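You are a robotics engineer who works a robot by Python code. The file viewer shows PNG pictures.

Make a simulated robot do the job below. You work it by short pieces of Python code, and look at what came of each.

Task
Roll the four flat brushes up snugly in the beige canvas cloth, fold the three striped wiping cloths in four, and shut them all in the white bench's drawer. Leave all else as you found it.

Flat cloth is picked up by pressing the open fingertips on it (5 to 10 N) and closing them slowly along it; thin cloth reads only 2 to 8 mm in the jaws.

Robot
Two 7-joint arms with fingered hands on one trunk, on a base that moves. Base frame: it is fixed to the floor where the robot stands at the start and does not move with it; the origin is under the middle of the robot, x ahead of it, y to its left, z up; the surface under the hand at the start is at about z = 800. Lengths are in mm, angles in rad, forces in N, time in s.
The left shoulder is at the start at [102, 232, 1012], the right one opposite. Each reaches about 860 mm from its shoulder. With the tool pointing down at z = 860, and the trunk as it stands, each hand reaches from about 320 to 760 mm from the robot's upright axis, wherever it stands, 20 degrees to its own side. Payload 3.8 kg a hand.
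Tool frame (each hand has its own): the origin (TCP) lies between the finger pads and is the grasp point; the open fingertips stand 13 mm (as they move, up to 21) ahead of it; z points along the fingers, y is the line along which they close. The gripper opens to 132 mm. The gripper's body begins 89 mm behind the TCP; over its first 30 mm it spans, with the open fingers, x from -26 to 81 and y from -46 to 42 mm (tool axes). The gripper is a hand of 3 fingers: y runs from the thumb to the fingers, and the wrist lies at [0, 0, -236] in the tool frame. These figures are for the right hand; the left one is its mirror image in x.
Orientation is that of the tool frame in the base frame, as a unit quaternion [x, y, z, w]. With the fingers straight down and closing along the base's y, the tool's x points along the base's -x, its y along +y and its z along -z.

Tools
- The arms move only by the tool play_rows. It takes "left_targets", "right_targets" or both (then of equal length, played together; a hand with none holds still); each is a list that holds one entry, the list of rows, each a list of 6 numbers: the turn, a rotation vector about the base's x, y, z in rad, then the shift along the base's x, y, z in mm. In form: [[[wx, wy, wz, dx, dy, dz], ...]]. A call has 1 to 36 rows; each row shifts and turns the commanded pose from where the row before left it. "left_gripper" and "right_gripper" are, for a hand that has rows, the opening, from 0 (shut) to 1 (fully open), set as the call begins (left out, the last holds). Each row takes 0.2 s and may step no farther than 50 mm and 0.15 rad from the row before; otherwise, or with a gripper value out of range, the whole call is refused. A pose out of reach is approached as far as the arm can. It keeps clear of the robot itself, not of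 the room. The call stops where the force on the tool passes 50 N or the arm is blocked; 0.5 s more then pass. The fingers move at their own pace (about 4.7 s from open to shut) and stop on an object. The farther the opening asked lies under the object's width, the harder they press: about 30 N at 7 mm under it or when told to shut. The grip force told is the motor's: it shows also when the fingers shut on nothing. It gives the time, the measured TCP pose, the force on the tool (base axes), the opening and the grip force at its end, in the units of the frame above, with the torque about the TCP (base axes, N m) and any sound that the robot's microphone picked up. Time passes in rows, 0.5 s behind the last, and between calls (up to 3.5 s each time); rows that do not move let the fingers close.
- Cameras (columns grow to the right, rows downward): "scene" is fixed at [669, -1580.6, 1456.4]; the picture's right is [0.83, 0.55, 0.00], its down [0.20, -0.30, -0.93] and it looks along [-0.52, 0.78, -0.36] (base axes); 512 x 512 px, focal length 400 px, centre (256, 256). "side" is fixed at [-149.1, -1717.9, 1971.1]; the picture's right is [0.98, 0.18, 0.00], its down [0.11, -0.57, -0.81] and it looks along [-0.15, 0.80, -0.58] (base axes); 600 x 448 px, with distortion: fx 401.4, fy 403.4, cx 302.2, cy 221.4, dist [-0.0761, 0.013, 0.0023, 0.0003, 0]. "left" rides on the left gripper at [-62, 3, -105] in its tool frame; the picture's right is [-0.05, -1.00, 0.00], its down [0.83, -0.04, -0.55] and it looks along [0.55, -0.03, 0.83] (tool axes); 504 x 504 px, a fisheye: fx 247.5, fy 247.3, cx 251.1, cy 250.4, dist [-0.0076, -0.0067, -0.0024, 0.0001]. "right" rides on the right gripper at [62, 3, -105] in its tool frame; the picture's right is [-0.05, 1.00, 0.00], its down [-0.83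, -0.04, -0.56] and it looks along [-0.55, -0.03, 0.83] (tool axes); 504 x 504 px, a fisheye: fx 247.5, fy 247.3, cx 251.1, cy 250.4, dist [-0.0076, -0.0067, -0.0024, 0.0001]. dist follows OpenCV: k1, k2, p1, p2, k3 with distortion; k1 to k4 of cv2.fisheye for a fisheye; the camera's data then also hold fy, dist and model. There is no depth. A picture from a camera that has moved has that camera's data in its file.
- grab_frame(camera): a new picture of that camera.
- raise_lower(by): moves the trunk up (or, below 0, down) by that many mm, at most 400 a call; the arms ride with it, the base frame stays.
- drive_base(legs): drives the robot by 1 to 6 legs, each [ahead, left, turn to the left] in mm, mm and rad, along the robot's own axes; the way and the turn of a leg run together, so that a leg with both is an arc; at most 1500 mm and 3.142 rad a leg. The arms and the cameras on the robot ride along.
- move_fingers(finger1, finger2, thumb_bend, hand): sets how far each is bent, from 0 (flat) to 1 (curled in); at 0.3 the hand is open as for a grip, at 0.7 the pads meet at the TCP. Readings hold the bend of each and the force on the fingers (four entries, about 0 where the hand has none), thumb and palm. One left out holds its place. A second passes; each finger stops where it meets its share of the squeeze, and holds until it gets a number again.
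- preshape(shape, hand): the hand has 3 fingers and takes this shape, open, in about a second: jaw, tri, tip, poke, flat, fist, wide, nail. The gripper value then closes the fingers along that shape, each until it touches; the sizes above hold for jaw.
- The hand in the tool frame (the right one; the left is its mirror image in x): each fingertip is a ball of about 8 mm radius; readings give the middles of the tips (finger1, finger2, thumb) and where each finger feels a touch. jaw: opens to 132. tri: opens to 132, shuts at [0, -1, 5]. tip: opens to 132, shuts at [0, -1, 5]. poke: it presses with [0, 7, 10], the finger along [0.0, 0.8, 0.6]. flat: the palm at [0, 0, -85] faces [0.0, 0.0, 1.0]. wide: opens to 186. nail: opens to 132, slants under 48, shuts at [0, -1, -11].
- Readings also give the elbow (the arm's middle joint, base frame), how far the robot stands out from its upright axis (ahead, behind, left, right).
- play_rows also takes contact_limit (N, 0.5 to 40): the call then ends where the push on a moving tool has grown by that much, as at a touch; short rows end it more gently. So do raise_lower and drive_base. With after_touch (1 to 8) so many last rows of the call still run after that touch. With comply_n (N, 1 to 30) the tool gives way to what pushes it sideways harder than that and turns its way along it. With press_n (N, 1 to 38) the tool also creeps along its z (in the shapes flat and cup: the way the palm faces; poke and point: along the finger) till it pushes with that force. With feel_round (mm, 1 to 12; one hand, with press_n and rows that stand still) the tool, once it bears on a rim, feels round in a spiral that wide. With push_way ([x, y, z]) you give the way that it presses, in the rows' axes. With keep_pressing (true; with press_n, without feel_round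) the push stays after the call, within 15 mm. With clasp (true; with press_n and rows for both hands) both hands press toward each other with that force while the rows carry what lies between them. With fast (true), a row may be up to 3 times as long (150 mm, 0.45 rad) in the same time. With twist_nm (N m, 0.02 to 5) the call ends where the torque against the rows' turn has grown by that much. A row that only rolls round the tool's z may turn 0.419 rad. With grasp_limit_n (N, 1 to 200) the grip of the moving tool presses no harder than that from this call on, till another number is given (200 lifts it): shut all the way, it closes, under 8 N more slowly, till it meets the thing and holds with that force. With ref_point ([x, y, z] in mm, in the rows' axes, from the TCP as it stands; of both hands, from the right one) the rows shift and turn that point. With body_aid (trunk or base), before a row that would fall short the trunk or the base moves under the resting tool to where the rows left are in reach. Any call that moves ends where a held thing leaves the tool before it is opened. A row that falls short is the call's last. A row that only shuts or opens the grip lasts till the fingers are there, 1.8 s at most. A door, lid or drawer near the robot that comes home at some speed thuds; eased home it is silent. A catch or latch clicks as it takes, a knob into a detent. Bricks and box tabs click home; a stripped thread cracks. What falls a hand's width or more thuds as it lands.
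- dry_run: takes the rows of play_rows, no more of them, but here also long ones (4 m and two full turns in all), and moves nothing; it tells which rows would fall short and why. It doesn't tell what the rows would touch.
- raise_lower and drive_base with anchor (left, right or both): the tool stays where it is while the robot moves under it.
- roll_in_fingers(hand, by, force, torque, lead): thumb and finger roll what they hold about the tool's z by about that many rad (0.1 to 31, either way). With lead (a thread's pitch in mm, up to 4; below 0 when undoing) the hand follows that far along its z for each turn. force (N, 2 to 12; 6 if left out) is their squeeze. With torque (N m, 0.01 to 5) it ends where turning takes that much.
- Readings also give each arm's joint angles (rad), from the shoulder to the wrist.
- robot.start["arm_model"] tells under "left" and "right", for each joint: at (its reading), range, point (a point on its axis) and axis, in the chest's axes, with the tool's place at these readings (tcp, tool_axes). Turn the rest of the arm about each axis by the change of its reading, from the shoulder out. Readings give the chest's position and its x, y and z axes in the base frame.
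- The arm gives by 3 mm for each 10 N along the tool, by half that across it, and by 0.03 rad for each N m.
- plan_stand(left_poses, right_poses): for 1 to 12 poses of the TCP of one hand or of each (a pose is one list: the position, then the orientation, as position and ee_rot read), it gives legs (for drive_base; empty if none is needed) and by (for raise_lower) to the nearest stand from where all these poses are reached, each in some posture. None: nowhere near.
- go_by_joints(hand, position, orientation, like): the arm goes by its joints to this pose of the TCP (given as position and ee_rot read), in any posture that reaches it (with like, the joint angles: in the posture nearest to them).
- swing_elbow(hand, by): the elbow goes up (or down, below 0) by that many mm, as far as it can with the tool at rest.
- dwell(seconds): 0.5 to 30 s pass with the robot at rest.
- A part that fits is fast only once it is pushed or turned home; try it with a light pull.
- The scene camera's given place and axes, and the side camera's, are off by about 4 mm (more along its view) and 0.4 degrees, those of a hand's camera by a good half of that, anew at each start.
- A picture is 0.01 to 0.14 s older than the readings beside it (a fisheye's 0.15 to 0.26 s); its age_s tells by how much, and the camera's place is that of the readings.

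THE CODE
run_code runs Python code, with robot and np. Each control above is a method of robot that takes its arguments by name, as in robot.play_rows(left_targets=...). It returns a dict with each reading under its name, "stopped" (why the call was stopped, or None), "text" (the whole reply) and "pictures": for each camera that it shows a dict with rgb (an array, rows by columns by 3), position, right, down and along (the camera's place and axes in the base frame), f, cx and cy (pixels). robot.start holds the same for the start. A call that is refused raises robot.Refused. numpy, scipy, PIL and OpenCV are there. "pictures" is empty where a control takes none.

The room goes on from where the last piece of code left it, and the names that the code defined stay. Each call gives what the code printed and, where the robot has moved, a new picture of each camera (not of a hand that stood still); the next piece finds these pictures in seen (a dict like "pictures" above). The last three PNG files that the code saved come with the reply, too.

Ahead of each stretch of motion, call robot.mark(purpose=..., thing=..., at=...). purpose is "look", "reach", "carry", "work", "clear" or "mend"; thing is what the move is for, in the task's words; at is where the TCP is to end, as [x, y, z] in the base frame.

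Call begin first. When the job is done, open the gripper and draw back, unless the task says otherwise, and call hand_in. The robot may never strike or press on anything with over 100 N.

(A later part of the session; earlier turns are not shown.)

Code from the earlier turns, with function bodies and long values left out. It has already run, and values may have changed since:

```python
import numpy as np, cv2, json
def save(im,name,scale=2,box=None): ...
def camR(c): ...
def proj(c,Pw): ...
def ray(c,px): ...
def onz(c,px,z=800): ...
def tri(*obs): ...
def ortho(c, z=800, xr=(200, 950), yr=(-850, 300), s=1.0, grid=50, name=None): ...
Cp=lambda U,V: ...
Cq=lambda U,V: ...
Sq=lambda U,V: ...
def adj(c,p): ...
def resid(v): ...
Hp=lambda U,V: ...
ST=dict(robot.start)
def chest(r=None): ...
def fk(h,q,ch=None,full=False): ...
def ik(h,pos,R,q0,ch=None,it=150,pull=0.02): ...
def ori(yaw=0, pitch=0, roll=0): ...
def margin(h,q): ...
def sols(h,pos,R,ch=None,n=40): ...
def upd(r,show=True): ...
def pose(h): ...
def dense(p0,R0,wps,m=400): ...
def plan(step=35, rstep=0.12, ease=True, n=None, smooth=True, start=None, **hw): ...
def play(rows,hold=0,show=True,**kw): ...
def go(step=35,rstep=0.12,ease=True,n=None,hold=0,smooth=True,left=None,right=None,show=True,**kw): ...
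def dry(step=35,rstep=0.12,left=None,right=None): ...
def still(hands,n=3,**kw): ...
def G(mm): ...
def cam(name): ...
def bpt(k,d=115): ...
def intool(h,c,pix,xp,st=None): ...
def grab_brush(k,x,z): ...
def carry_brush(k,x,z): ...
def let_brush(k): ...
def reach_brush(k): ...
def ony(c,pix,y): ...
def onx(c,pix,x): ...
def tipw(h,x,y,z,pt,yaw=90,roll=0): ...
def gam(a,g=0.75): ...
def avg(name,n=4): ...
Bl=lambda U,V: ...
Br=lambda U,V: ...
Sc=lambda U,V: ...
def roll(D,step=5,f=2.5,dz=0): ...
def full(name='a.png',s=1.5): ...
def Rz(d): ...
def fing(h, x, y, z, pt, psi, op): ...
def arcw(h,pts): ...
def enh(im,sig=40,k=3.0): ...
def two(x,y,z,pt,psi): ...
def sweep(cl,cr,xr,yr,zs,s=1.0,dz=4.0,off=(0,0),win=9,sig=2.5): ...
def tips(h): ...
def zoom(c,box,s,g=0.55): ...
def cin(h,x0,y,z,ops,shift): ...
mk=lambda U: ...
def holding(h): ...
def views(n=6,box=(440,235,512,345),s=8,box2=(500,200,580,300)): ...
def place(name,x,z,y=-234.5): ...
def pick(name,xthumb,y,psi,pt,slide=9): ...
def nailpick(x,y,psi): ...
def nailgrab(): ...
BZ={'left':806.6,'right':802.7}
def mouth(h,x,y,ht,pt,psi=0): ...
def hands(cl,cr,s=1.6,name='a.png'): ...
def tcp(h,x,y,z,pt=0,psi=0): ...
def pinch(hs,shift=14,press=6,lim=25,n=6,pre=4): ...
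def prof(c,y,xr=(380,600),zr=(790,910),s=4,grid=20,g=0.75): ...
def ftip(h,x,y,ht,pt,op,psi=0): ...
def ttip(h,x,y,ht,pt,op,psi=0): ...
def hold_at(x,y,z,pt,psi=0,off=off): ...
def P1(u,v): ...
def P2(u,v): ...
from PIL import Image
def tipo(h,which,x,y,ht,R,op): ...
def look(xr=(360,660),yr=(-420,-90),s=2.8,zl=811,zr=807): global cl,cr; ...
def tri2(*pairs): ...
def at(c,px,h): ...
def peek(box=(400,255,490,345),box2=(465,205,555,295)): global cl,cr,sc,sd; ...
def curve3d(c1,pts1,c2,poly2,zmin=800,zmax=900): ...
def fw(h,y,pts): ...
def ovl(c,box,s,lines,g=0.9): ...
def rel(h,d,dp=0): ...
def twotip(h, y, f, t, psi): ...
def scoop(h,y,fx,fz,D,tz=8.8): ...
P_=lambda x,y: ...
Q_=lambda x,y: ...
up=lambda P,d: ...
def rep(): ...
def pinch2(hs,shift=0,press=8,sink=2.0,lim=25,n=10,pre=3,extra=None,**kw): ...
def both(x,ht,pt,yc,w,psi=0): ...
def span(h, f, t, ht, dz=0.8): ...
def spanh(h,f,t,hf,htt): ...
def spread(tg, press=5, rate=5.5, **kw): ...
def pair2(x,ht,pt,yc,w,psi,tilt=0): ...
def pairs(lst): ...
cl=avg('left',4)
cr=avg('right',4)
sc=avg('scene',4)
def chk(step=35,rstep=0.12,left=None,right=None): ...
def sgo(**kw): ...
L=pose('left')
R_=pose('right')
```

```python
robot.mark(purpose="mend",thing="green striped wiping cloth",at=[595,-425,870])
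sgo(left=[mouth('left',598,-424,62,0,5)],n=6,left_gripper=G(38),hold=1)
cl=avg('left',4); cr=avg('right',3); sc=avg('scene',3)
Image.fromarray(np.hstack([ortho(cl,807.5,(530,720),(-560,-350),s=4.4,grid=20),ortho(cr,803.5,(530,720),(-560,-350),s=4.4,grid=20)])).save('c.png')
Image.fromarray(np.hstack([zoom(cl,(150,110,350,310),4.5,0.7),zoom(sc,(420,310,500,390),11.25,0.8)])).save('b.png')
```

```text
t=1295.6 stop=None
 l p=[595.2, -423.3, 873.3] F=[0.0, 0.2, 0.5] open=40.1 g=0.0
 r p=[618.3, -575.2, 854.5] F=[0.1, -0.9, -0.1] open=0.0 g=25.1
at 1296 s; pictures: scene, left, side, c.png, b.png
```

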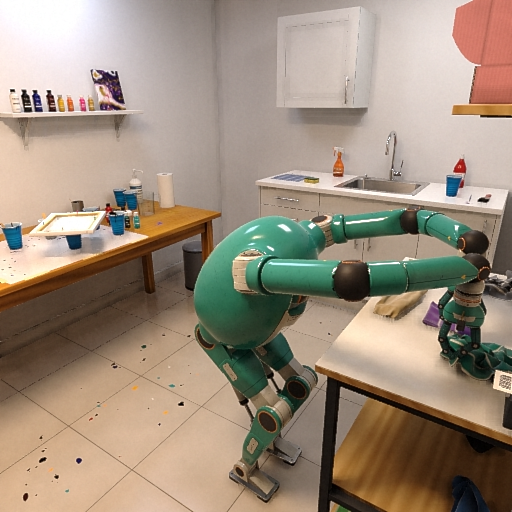

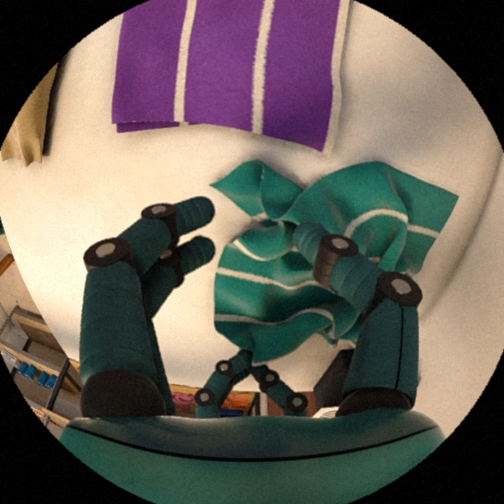

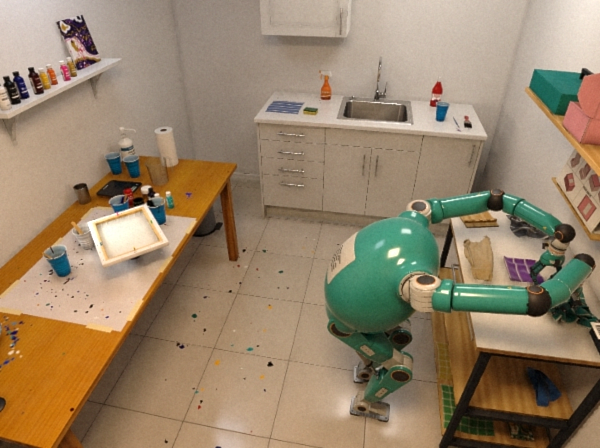

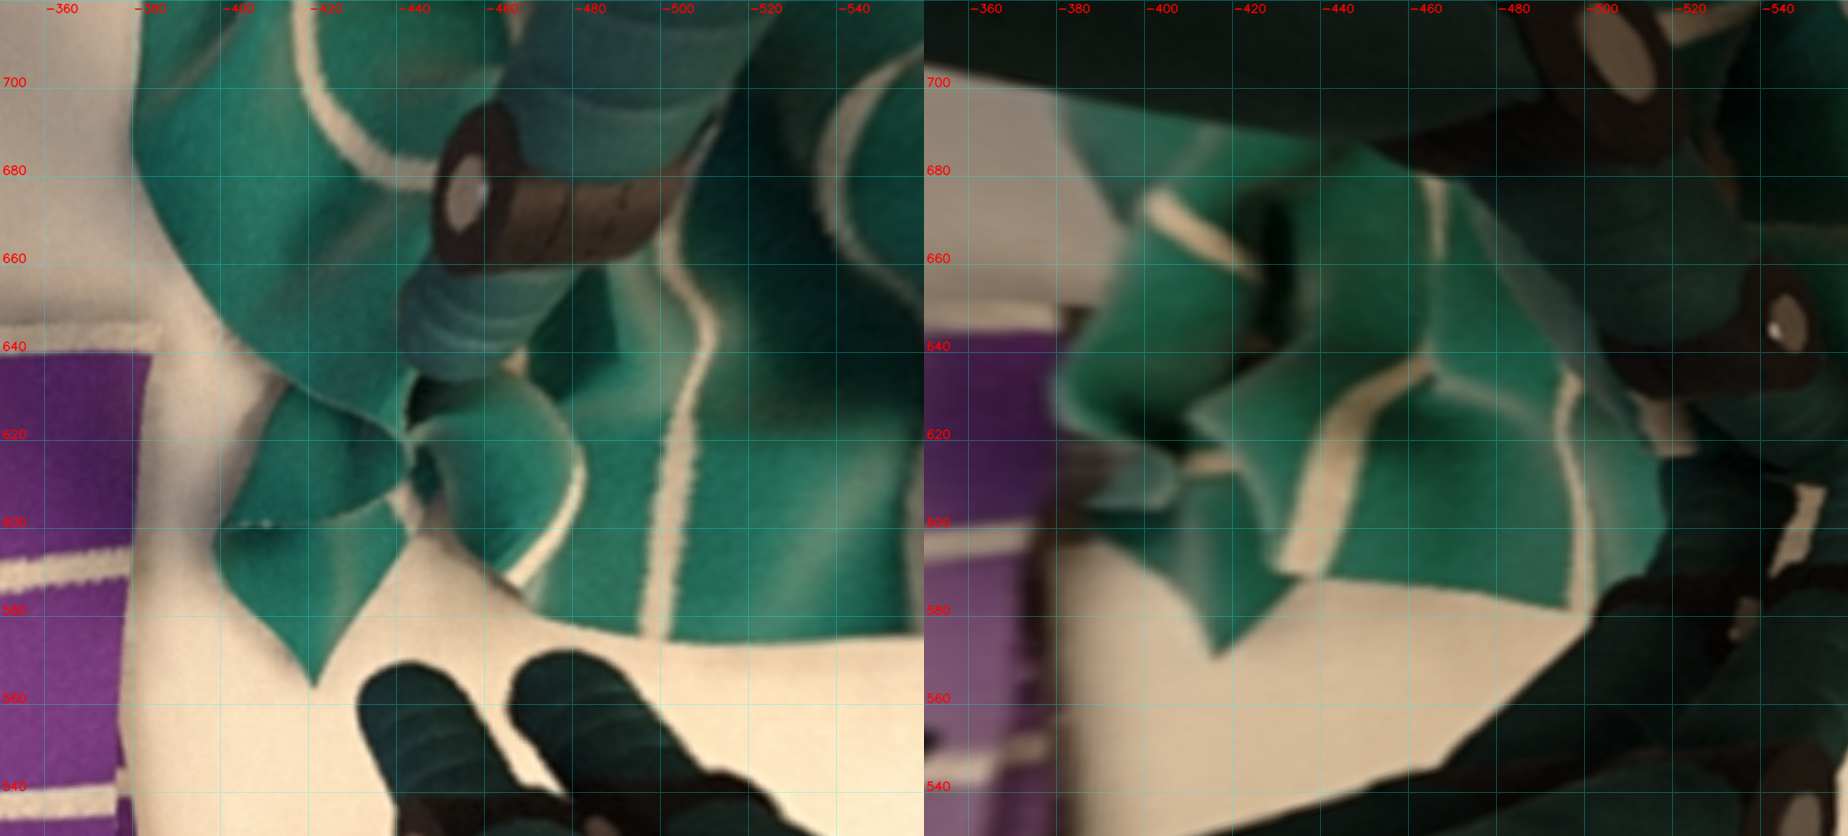

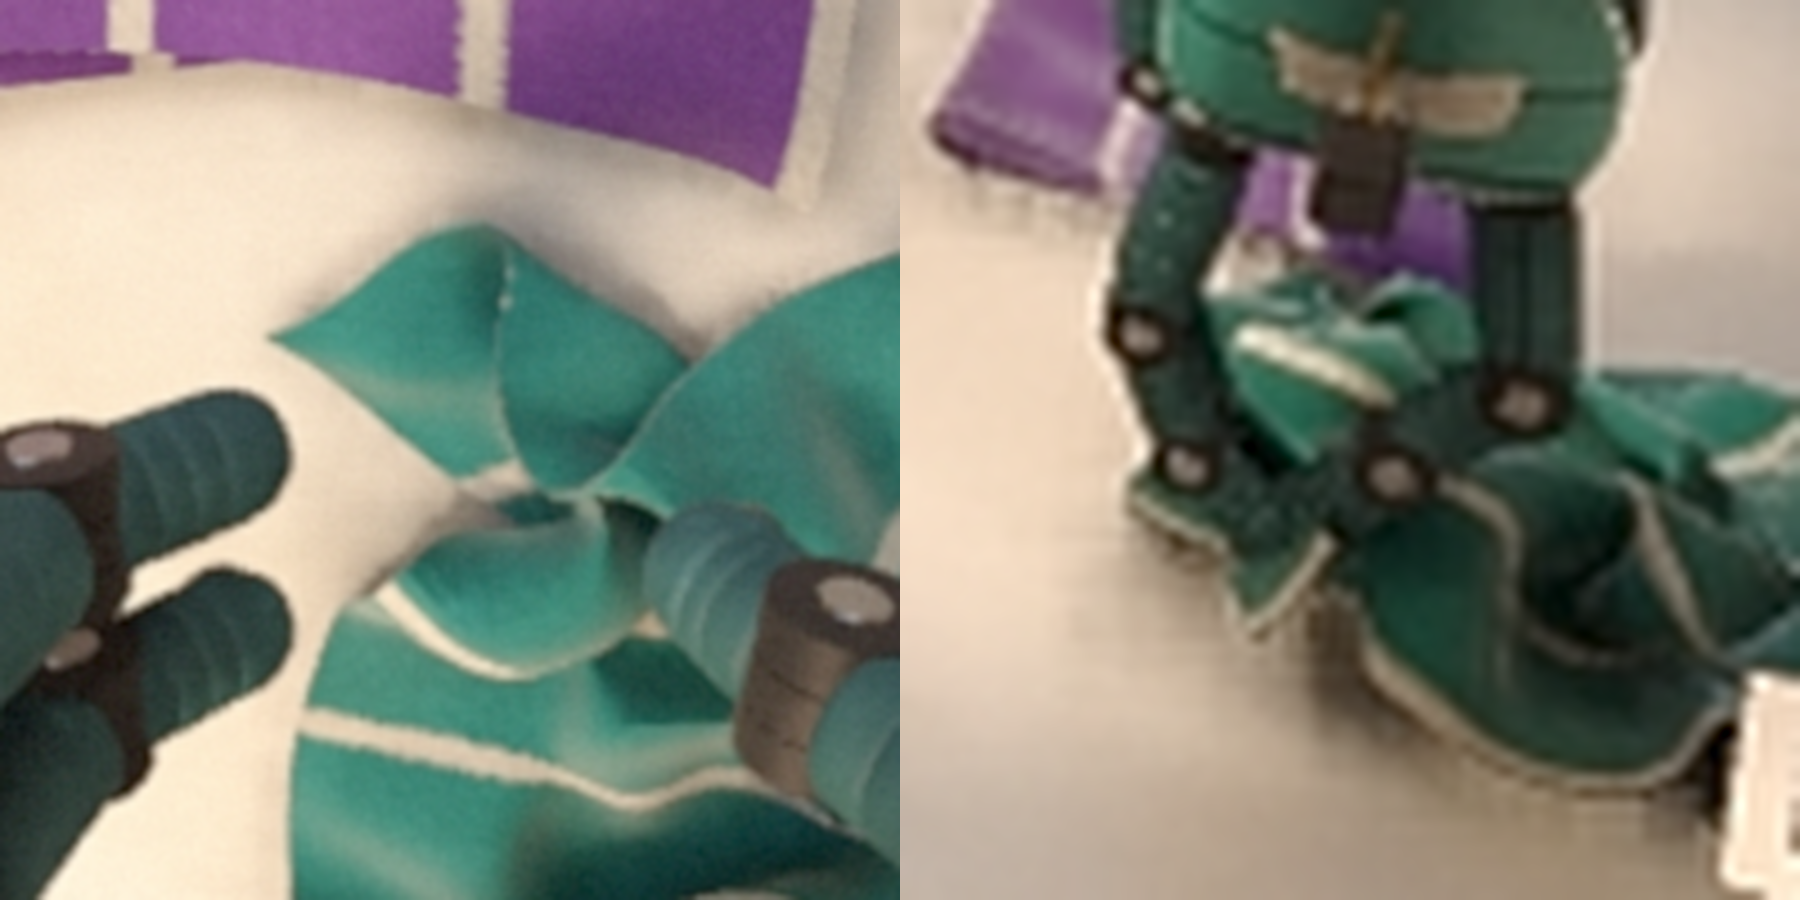

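```python
robot.mark(purpose="mend",thing="green striped wiping cloth",at=[525,-438,815])
op=40
sgo(left=[ftip('left',580,-421,26,22,op,0),ftip('left',587,-421,10.5,24,op,0)],step=16,show=False); rep()
still('left',4,press_n=4,show=False); rep()
z=tips('left')[:2,2].mean()-BZ['left']
go(left=[ftip('left',545,-428,z,16,op,0),ftip('left',495,-440,z,5,op,0)],step=10,press_n=4); rep()
cl=avg('left',4); cr=avg('right',3); sc=avg('scene',3)
Image.fromarray(np.hstack([ortho(cl,807.5,(450,720),(-600,-350),s=3.6,grid=20),ortho(cr,803.5,(450,720),(-600,-350),s=3.6,grid=20)])).save('c.png')
Image.fromarray(np.hstack([zoom(cl,(150,110,400,360),3.6,0.7),zoom(sc,(400,300,500,390),10,0.8)])).save('b.png')
```

```text
left [[587.7, -409.3, 10.5], [587.9, -432.9, 10.6], [638.8, -421.2, 34.4]] [0.0, 0.1, 0.1, 0.0, 0.0, 0.1] [-0.4, 0.3, 0.8] 56.3
right [[612.7, -587.1, 46.7], [610.2, -563.7, 46.7], [624.7, -574.4, 48.3]] [0.0, 0.1, 0.0, 0.1, 0.1, 0.1] [0.1, -0.9, -0.3] 13.2
left [[589.7, -409.0, 8.3], [590.5, -433.0, 8.8], [640.9, -420.7, 32.1]] [0.0, 0.0, 0.0, 0.0, 0.0, 0.0] [-0.7, 0.4, 3.0] 56.0
right [[612.5, -586.9, 46.8], [610.0, -563.5, 46.8], [624.5, -574.2, 48.4]] [0.1, 0.0, 0.0, 0.0, 0.0, 0.1] [0.1, -1.0, -0.3] 13.2
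t=1300.9 stop=None
 l p=[520.3, -439.5, 821.0] F=[-0.1, 0.1, 0.6] open=30.8 g=5.8
 r p=[618.3, -575.1, 854.4] F=[0.2, -0.8, -0.3] open=0.0 g=24.8
left [[504.8, -426.7, 9.6], [504.5, -451.2, 10.6], [541.4, -439.8, 15.3]] [0.1, 0.0, 0.0, 0.1, 0.1, 0.1] [-0.1, 0.1, 0.6] 37.0
right [[612.7, -586.9, 46.6], [610.2, -563.5, 46.6], [624.7, -574.2, 48.2]] [0.1, 0.0, 0.1, 0.0, 0.0, 0.0] [0.2, -0.8, -0.3] 13.2
at 1301 s; pictures: scene, left, side, c.png, b.png
```

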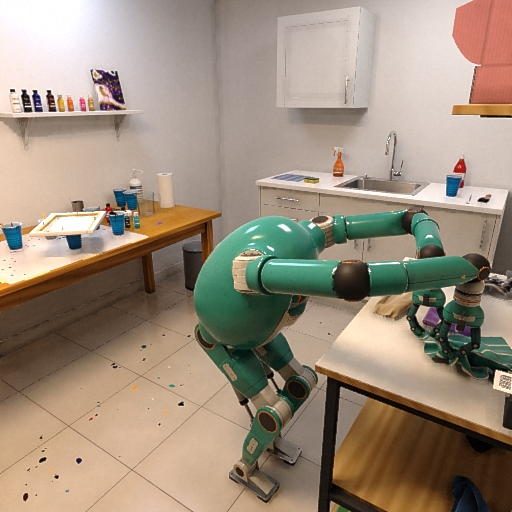

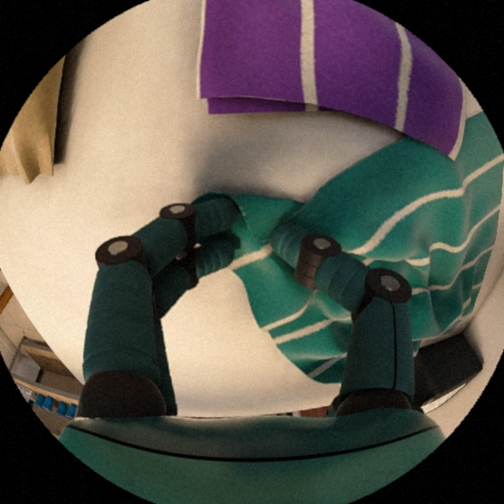

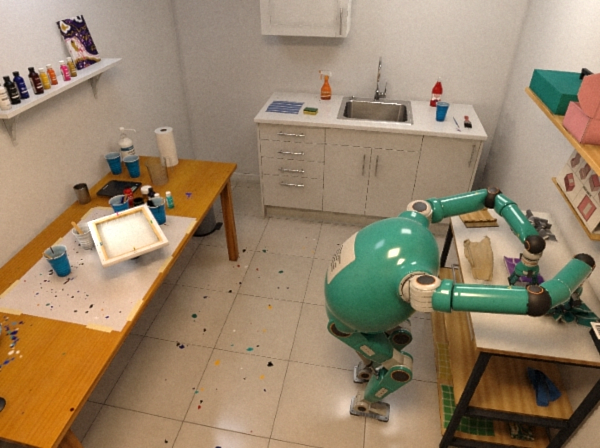

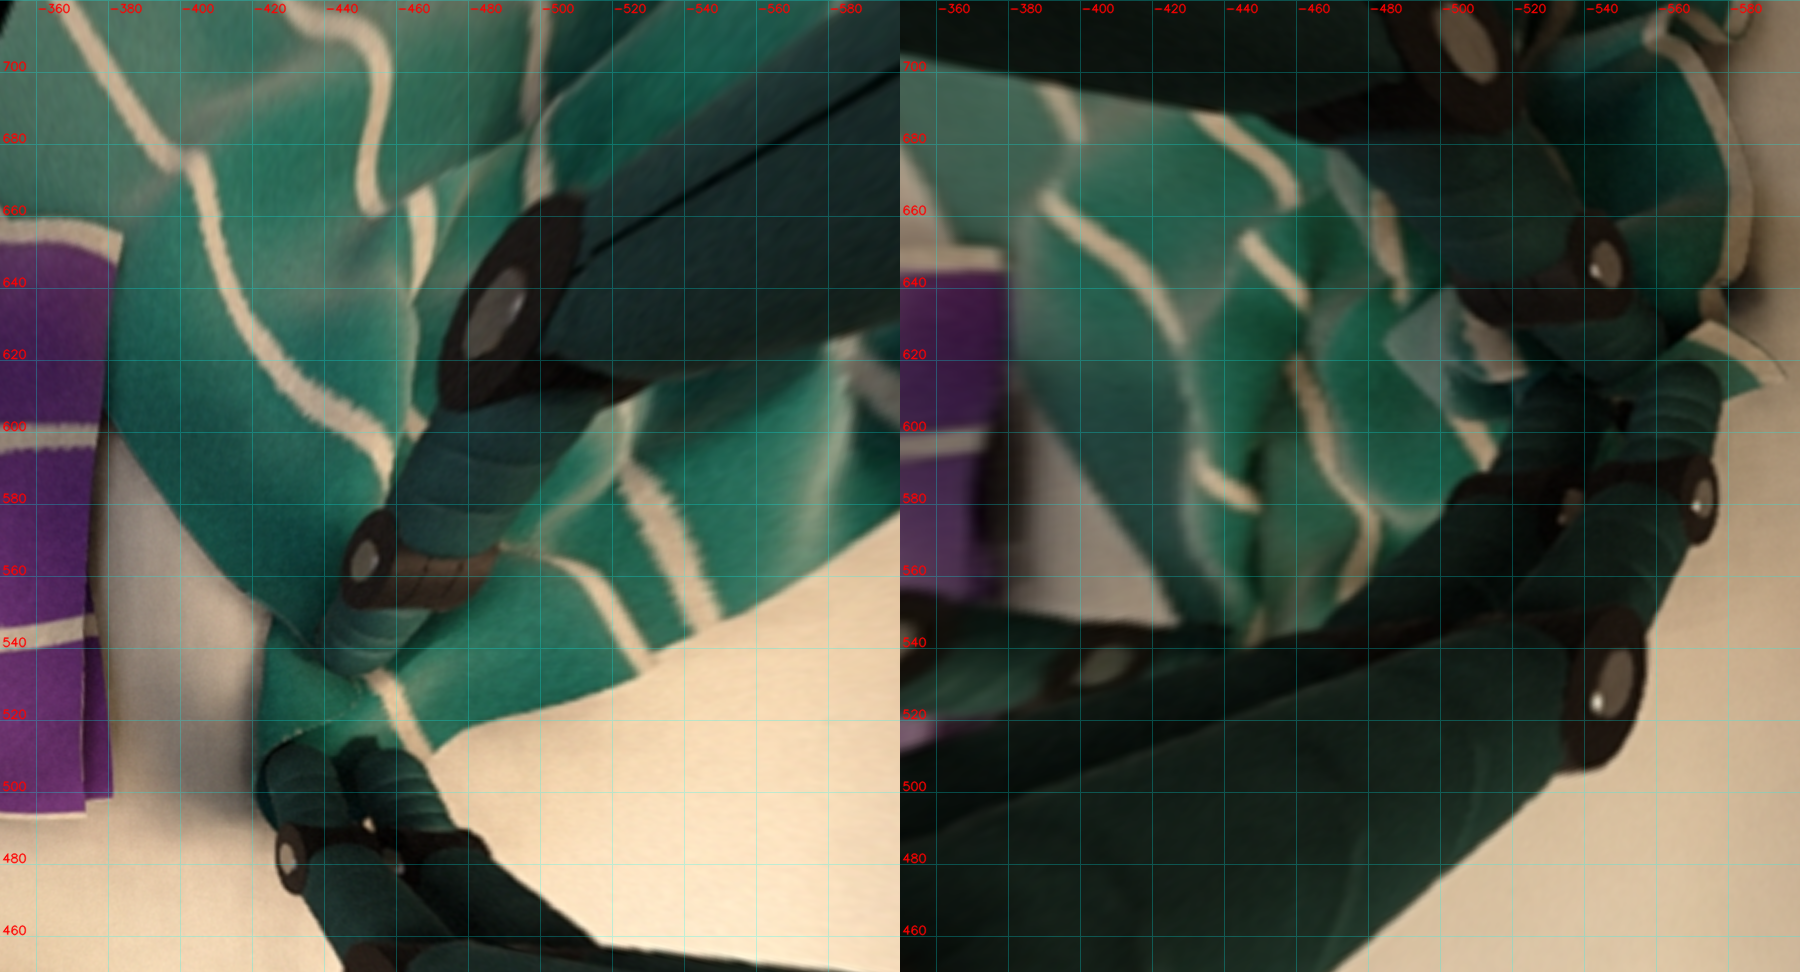

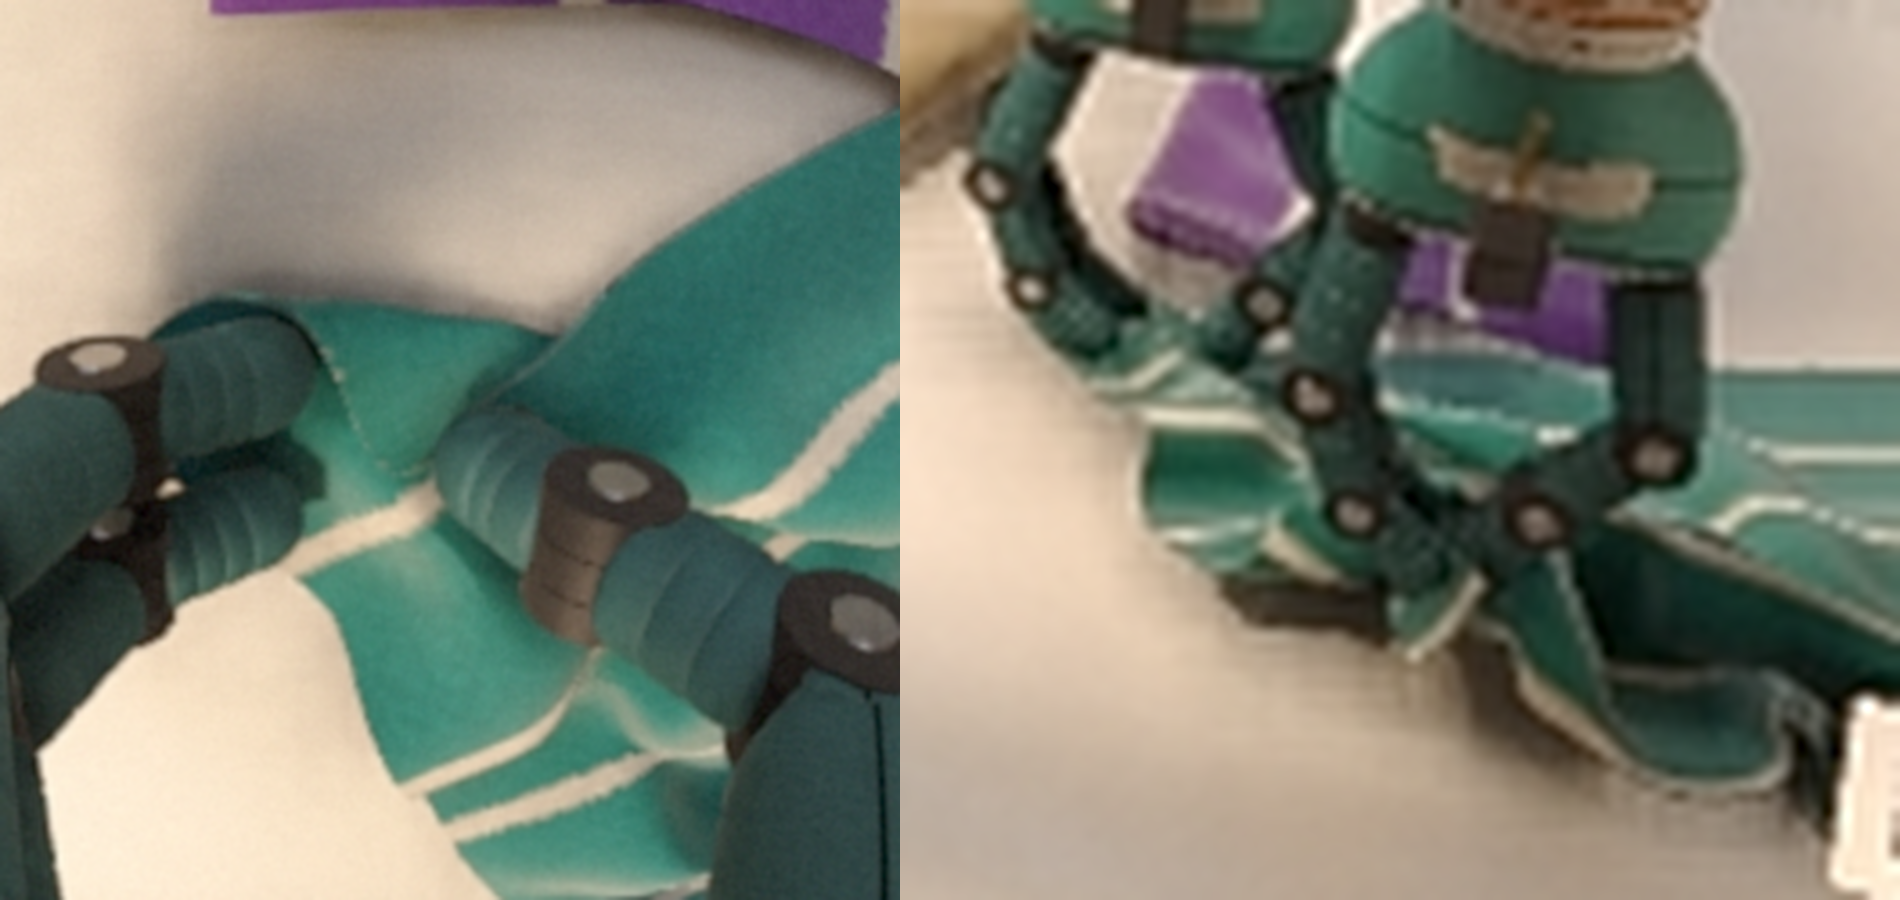

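```python
robot.mark(purpose="work",thing="green striped wiping cloth",at=[523,-440,855])
print(ST['left_opening'],holding('left'))
p,Rm=pose('left')
go(left=[mouth('left',523,-439.5,10.5,0.5,0)],n=2,ease=False,show=False); rep()
pinch2(['left'],shift=0,pre=3,n=7)
L=pose('left')
go(left=[(L[0]+[0,-6,48],L[1])],step=14)
rep()
cl=avg('left',4); cr=avg('right',3); sc=avg('scene',3)
Image.fromarray(np.hstack([zoom(cl,(150,110,450,410),3,0.7),zoom(sc,(400,300,500,390),10,0.8)])).save('b.png')
```

```text
30.8 37.0
left [[498.1, -428.8, 9.9], [497.4, -451.5, 10.3], [550.3, -439.9, 12.9]] [0.0, 0.0, 0.0, 0.0, 0.0, 0.1] [-0.7, 0.1, 0.5] 52.5
right [[612.7, -587.0, 46.8], [610.2, -563.6, 46.8], [624.7, -574.3, 48.4]] [0.1, 0.0, 0.0, 0.0, 0.0, 0.0] [0.1, -1.0, -0.2] 13.2
left pressed [[496.3, -427.6, 9.5], [495.7, -452.3, 8.2], [550.6, -439.9, 10.4]] [-0.2, 0.9, 8.1]
left holding 11.7 open 0.0 F [0.5, 0.0, 11.4] [[-12.4, 1.3, 4.2], [11.2, 3.3, 5.2], [-0.5, -9.4, 4.0]]
t=1308.9 stop=None
 l p=[519.5, -446.2, 863.7] F=[0.2, 0.1, 0.4] open=0.0 g=25.0
 r p=[618.4, -575.3, 854.6] F=[0.0, -0.9, -0.1] open=0.0 g=25.0
left [[522.1, -434.1, 53.1], [519.3, -457.4, 51.9], [529.7, -446.4, 54.7]] [0.0, 0.1, 0.0, 0.1, 0.0, 0.0] [0.2, 0.1, 0.4] 9.1
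right [[612.8, -587.1, 46.8], [610.3, -563.7, 46.8], [624.8, -574.4, 48.4]] [0.0, 0.0, 0.1, 0.0, 0.1, 0.1] [0.0, -0.9, -0.1] 13.2
at 1309 s; pictures: scene, left, side, b.png
```

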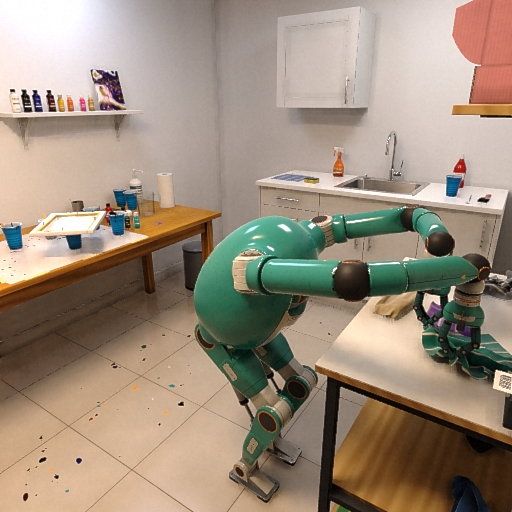

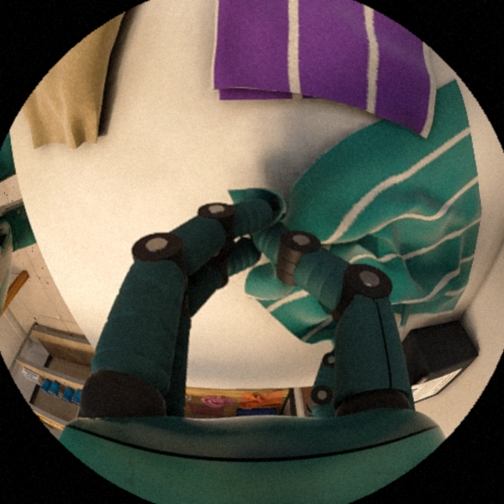

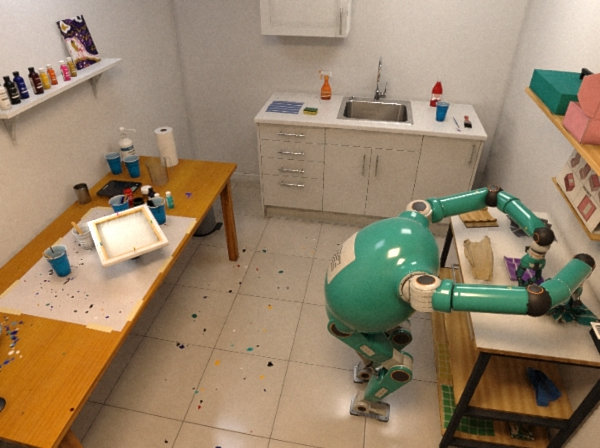

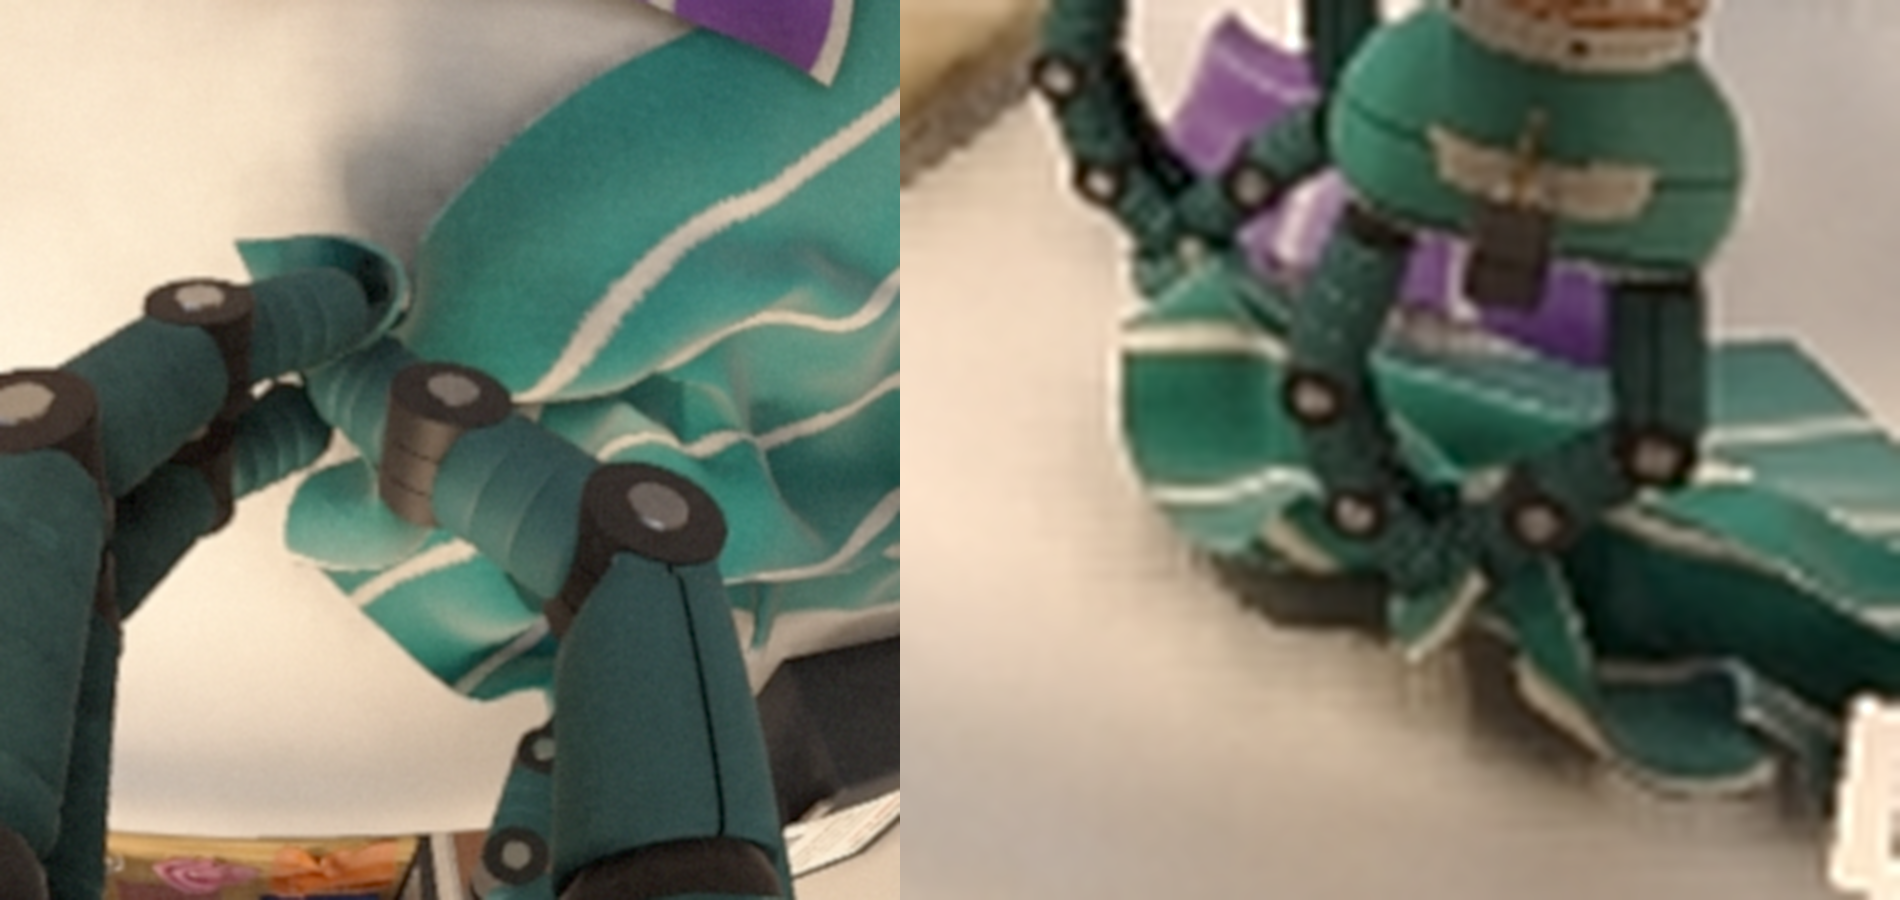

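```python
robot.mark(purpose="work",thing="green striped wiping cloth",at=[298,-555,1075])
WL=[mouth('left',502,-495,90,0,3),mouth('left',450,-482,190,-3,2),mouth('left',372,-455,275,-8,0),mouth('left',298,-445,275,-15,0)]
WR=[mouth('right',570,-660,90,0,5),mouth('right',480,-692,190,-3,3),mouth('right',377,-675,275,-8,0),mouth('right',298,-670,275,-15,0)]
sgo(left=WL,right=WR,step=28,hold=2); rep()
peek((290,200,450,400),(400,180,580,360))
```

```text
t=1313.4 stop=None
 l p=[296.6, -445.3, 1085.8] F=[-0.2, -1.0, -0.1] open=0.0 g=24.6
 r p=[299.7, -669.9, 1082.0] F=[0.1, 0.2, -0.2] open=0.0 g=24.7
left [[299.5, -432.6, 274.8], [295.0, -456.5, 275.0], [305.9, -445.5, 274.9]] [0.1, 0.0, 0.0, 0.0, 0.0, 0.0] [-0.2, -1.0, -0.1] 8.3
right [[292.0, -681.2, 276.2], [291.5, -657.6, 276.3], [304.9, -669.6, 274.2]] [0.2, 0.0, 0.0, 0.1, 0.0, 0.1] [0.1, 0.2, -0.2] 13.2
at 1317 s; pictures: scene, right, left, side, a.png, b.png
```

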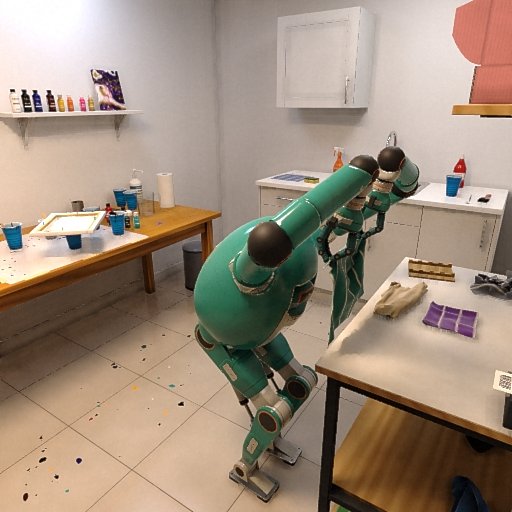

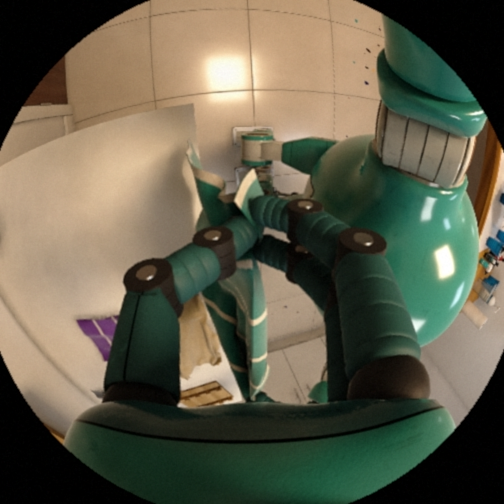

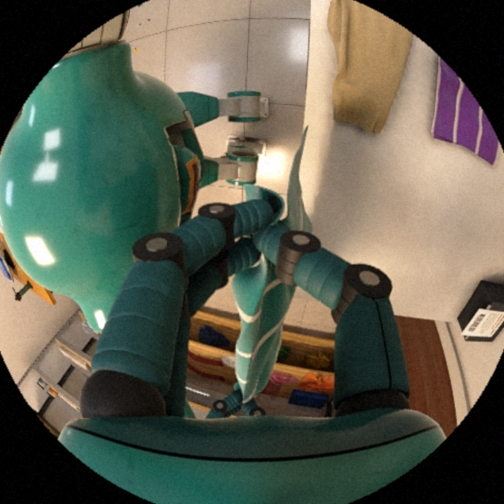

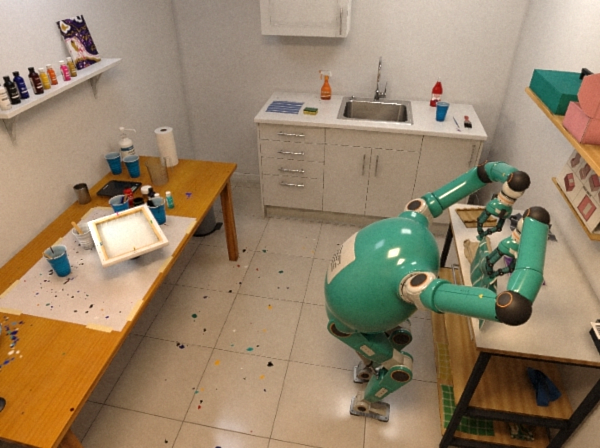

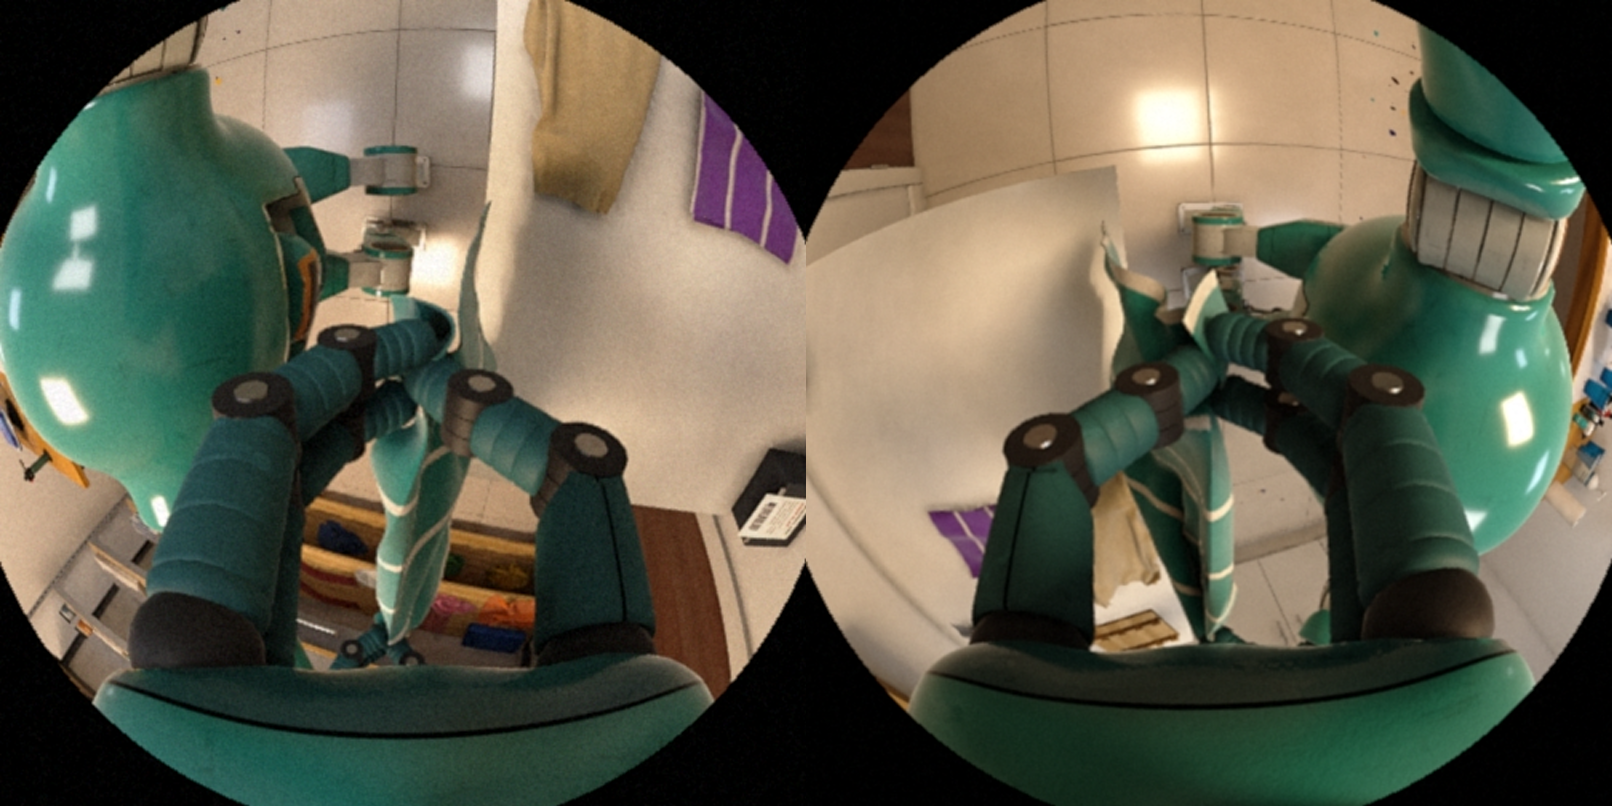

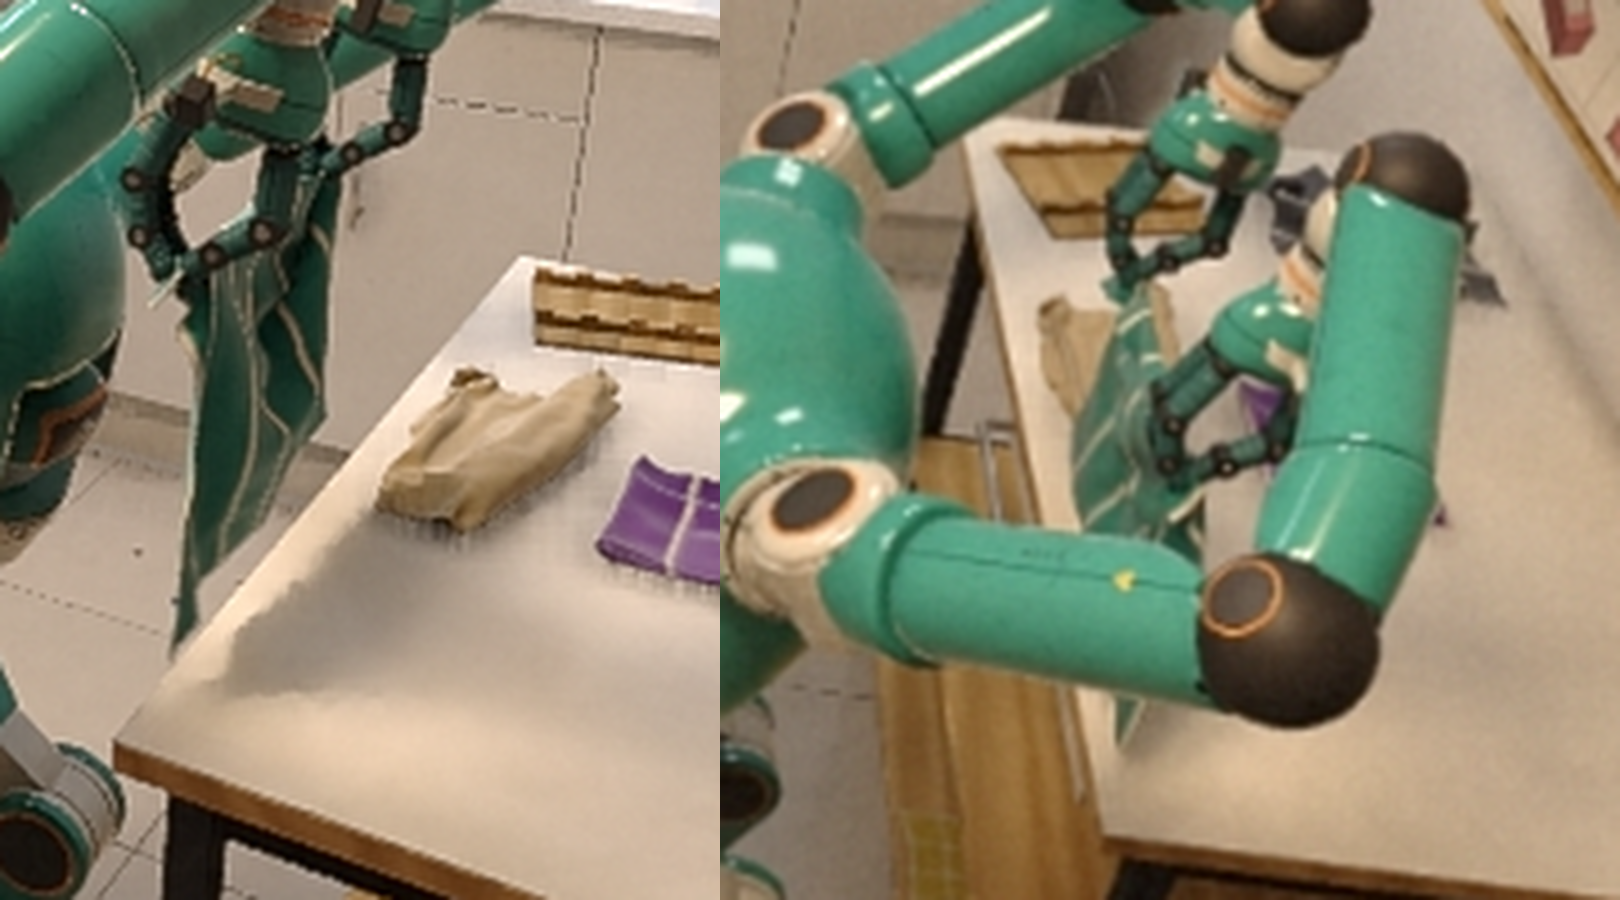

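```python
def onx(c,px,x):
    p=onz(c,px,800.0); o=np.array(c['position']); d=p-o; return o+d*(x-o[0])/d[0]
print(onx(sc,(290+175/4.5-0.5,200+655/4.5-0.5),308),onx(sc,(290+326/4.5-0.5,200+418/4.5-0.5),305))
print(tri2((sc,(290+175/4.5-0.5,200+655/4.5-0.5)),(cr,((1102-806)/1.6,221/1.6))))
print(tri2((sc,(290+326/4.5-0.5,200+418/4.5-0.5)),(cl,(489/1.6,202/1.6))))
sc=avg('scene',4)
Image.fromarray(zoom(sc,(305,215,385,355),8,0.6)).save('b.png')
```

```text
[ 308.         -671.72984452  823.3424435 ] [ 305.         -405.32169132  876.63795821]
(array([ 321.8, -696.8,  842. ]), [3.6, 3.6])
(array([ 306.6, -402.3,  875.3]), [2.4, 2.4])
at 1317 s; pictures: b.png
```

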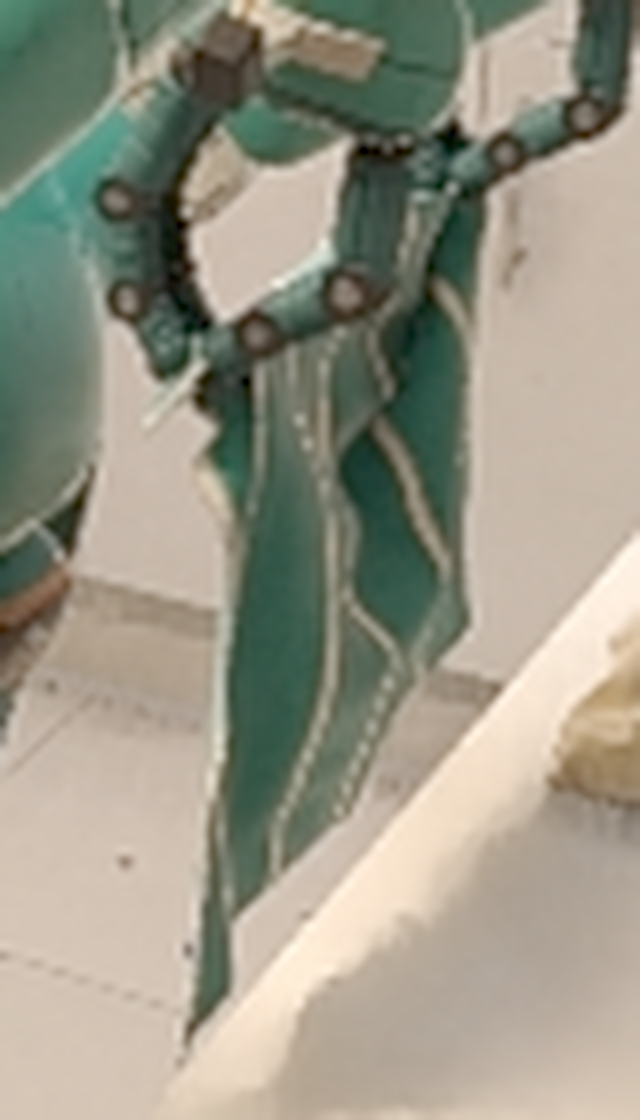

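```python
robot.mark(purpose="work",thing="green striped wiping cloth",at=[560,-557,830])
yl,yr=-446,-669
WL=[mouth('left',280,yl,232,-15),mouth('left',282,yl,178,-15),mouth('left',338,yl,138,-18),mouth('left',440,yl,70,-20),mouth('left',552,yl,22,-15)]
WR=[mouth('right',278,yr,257,-15),mouth('right',280,yr,203,-15),mouth('right',342,yr,160,-18),mouth('right',455,yr,85,-20),mouth('right',577,yr,24,-15)]
sgo(left=WL,right=WR,step=24,hold=1); rep()
look((290,680),(-780,-340),2,807.5,803.5)
peek((300,280,470,410),(440,230,580,360))
```

```text
t=1321.8 stop=None
 l p=[549.9, -445.6, 833.9] F=[-0.3, -1.0, 2.4] open=0.0 g=24.3
 r p=[577.7, -669.0, 832.1] F=[-0.3, -0.2, -0.3] open=0.0 g=24.9
left [[552.8, -432.9, 22.9], [548.3, -456.8, 23.2], [559.2, -445.8, 23.0]] [0.1, 0.0, 0.1, 0.1, 0.1, 0.0] [-0.3, -1.0, 2.4] 8.3
right [[570.0, -680.3, 26.3], [569.6, -656.7, 26.4], [583.0, -668.7, 24.3]] [0.0, 0.0, 0.1, 0.0, 0.0, 0.0] [-0.3, -0.2, -0.3] 13.2
at 1322 s; pictures: scene, right, left, side, c.png, a.png
```

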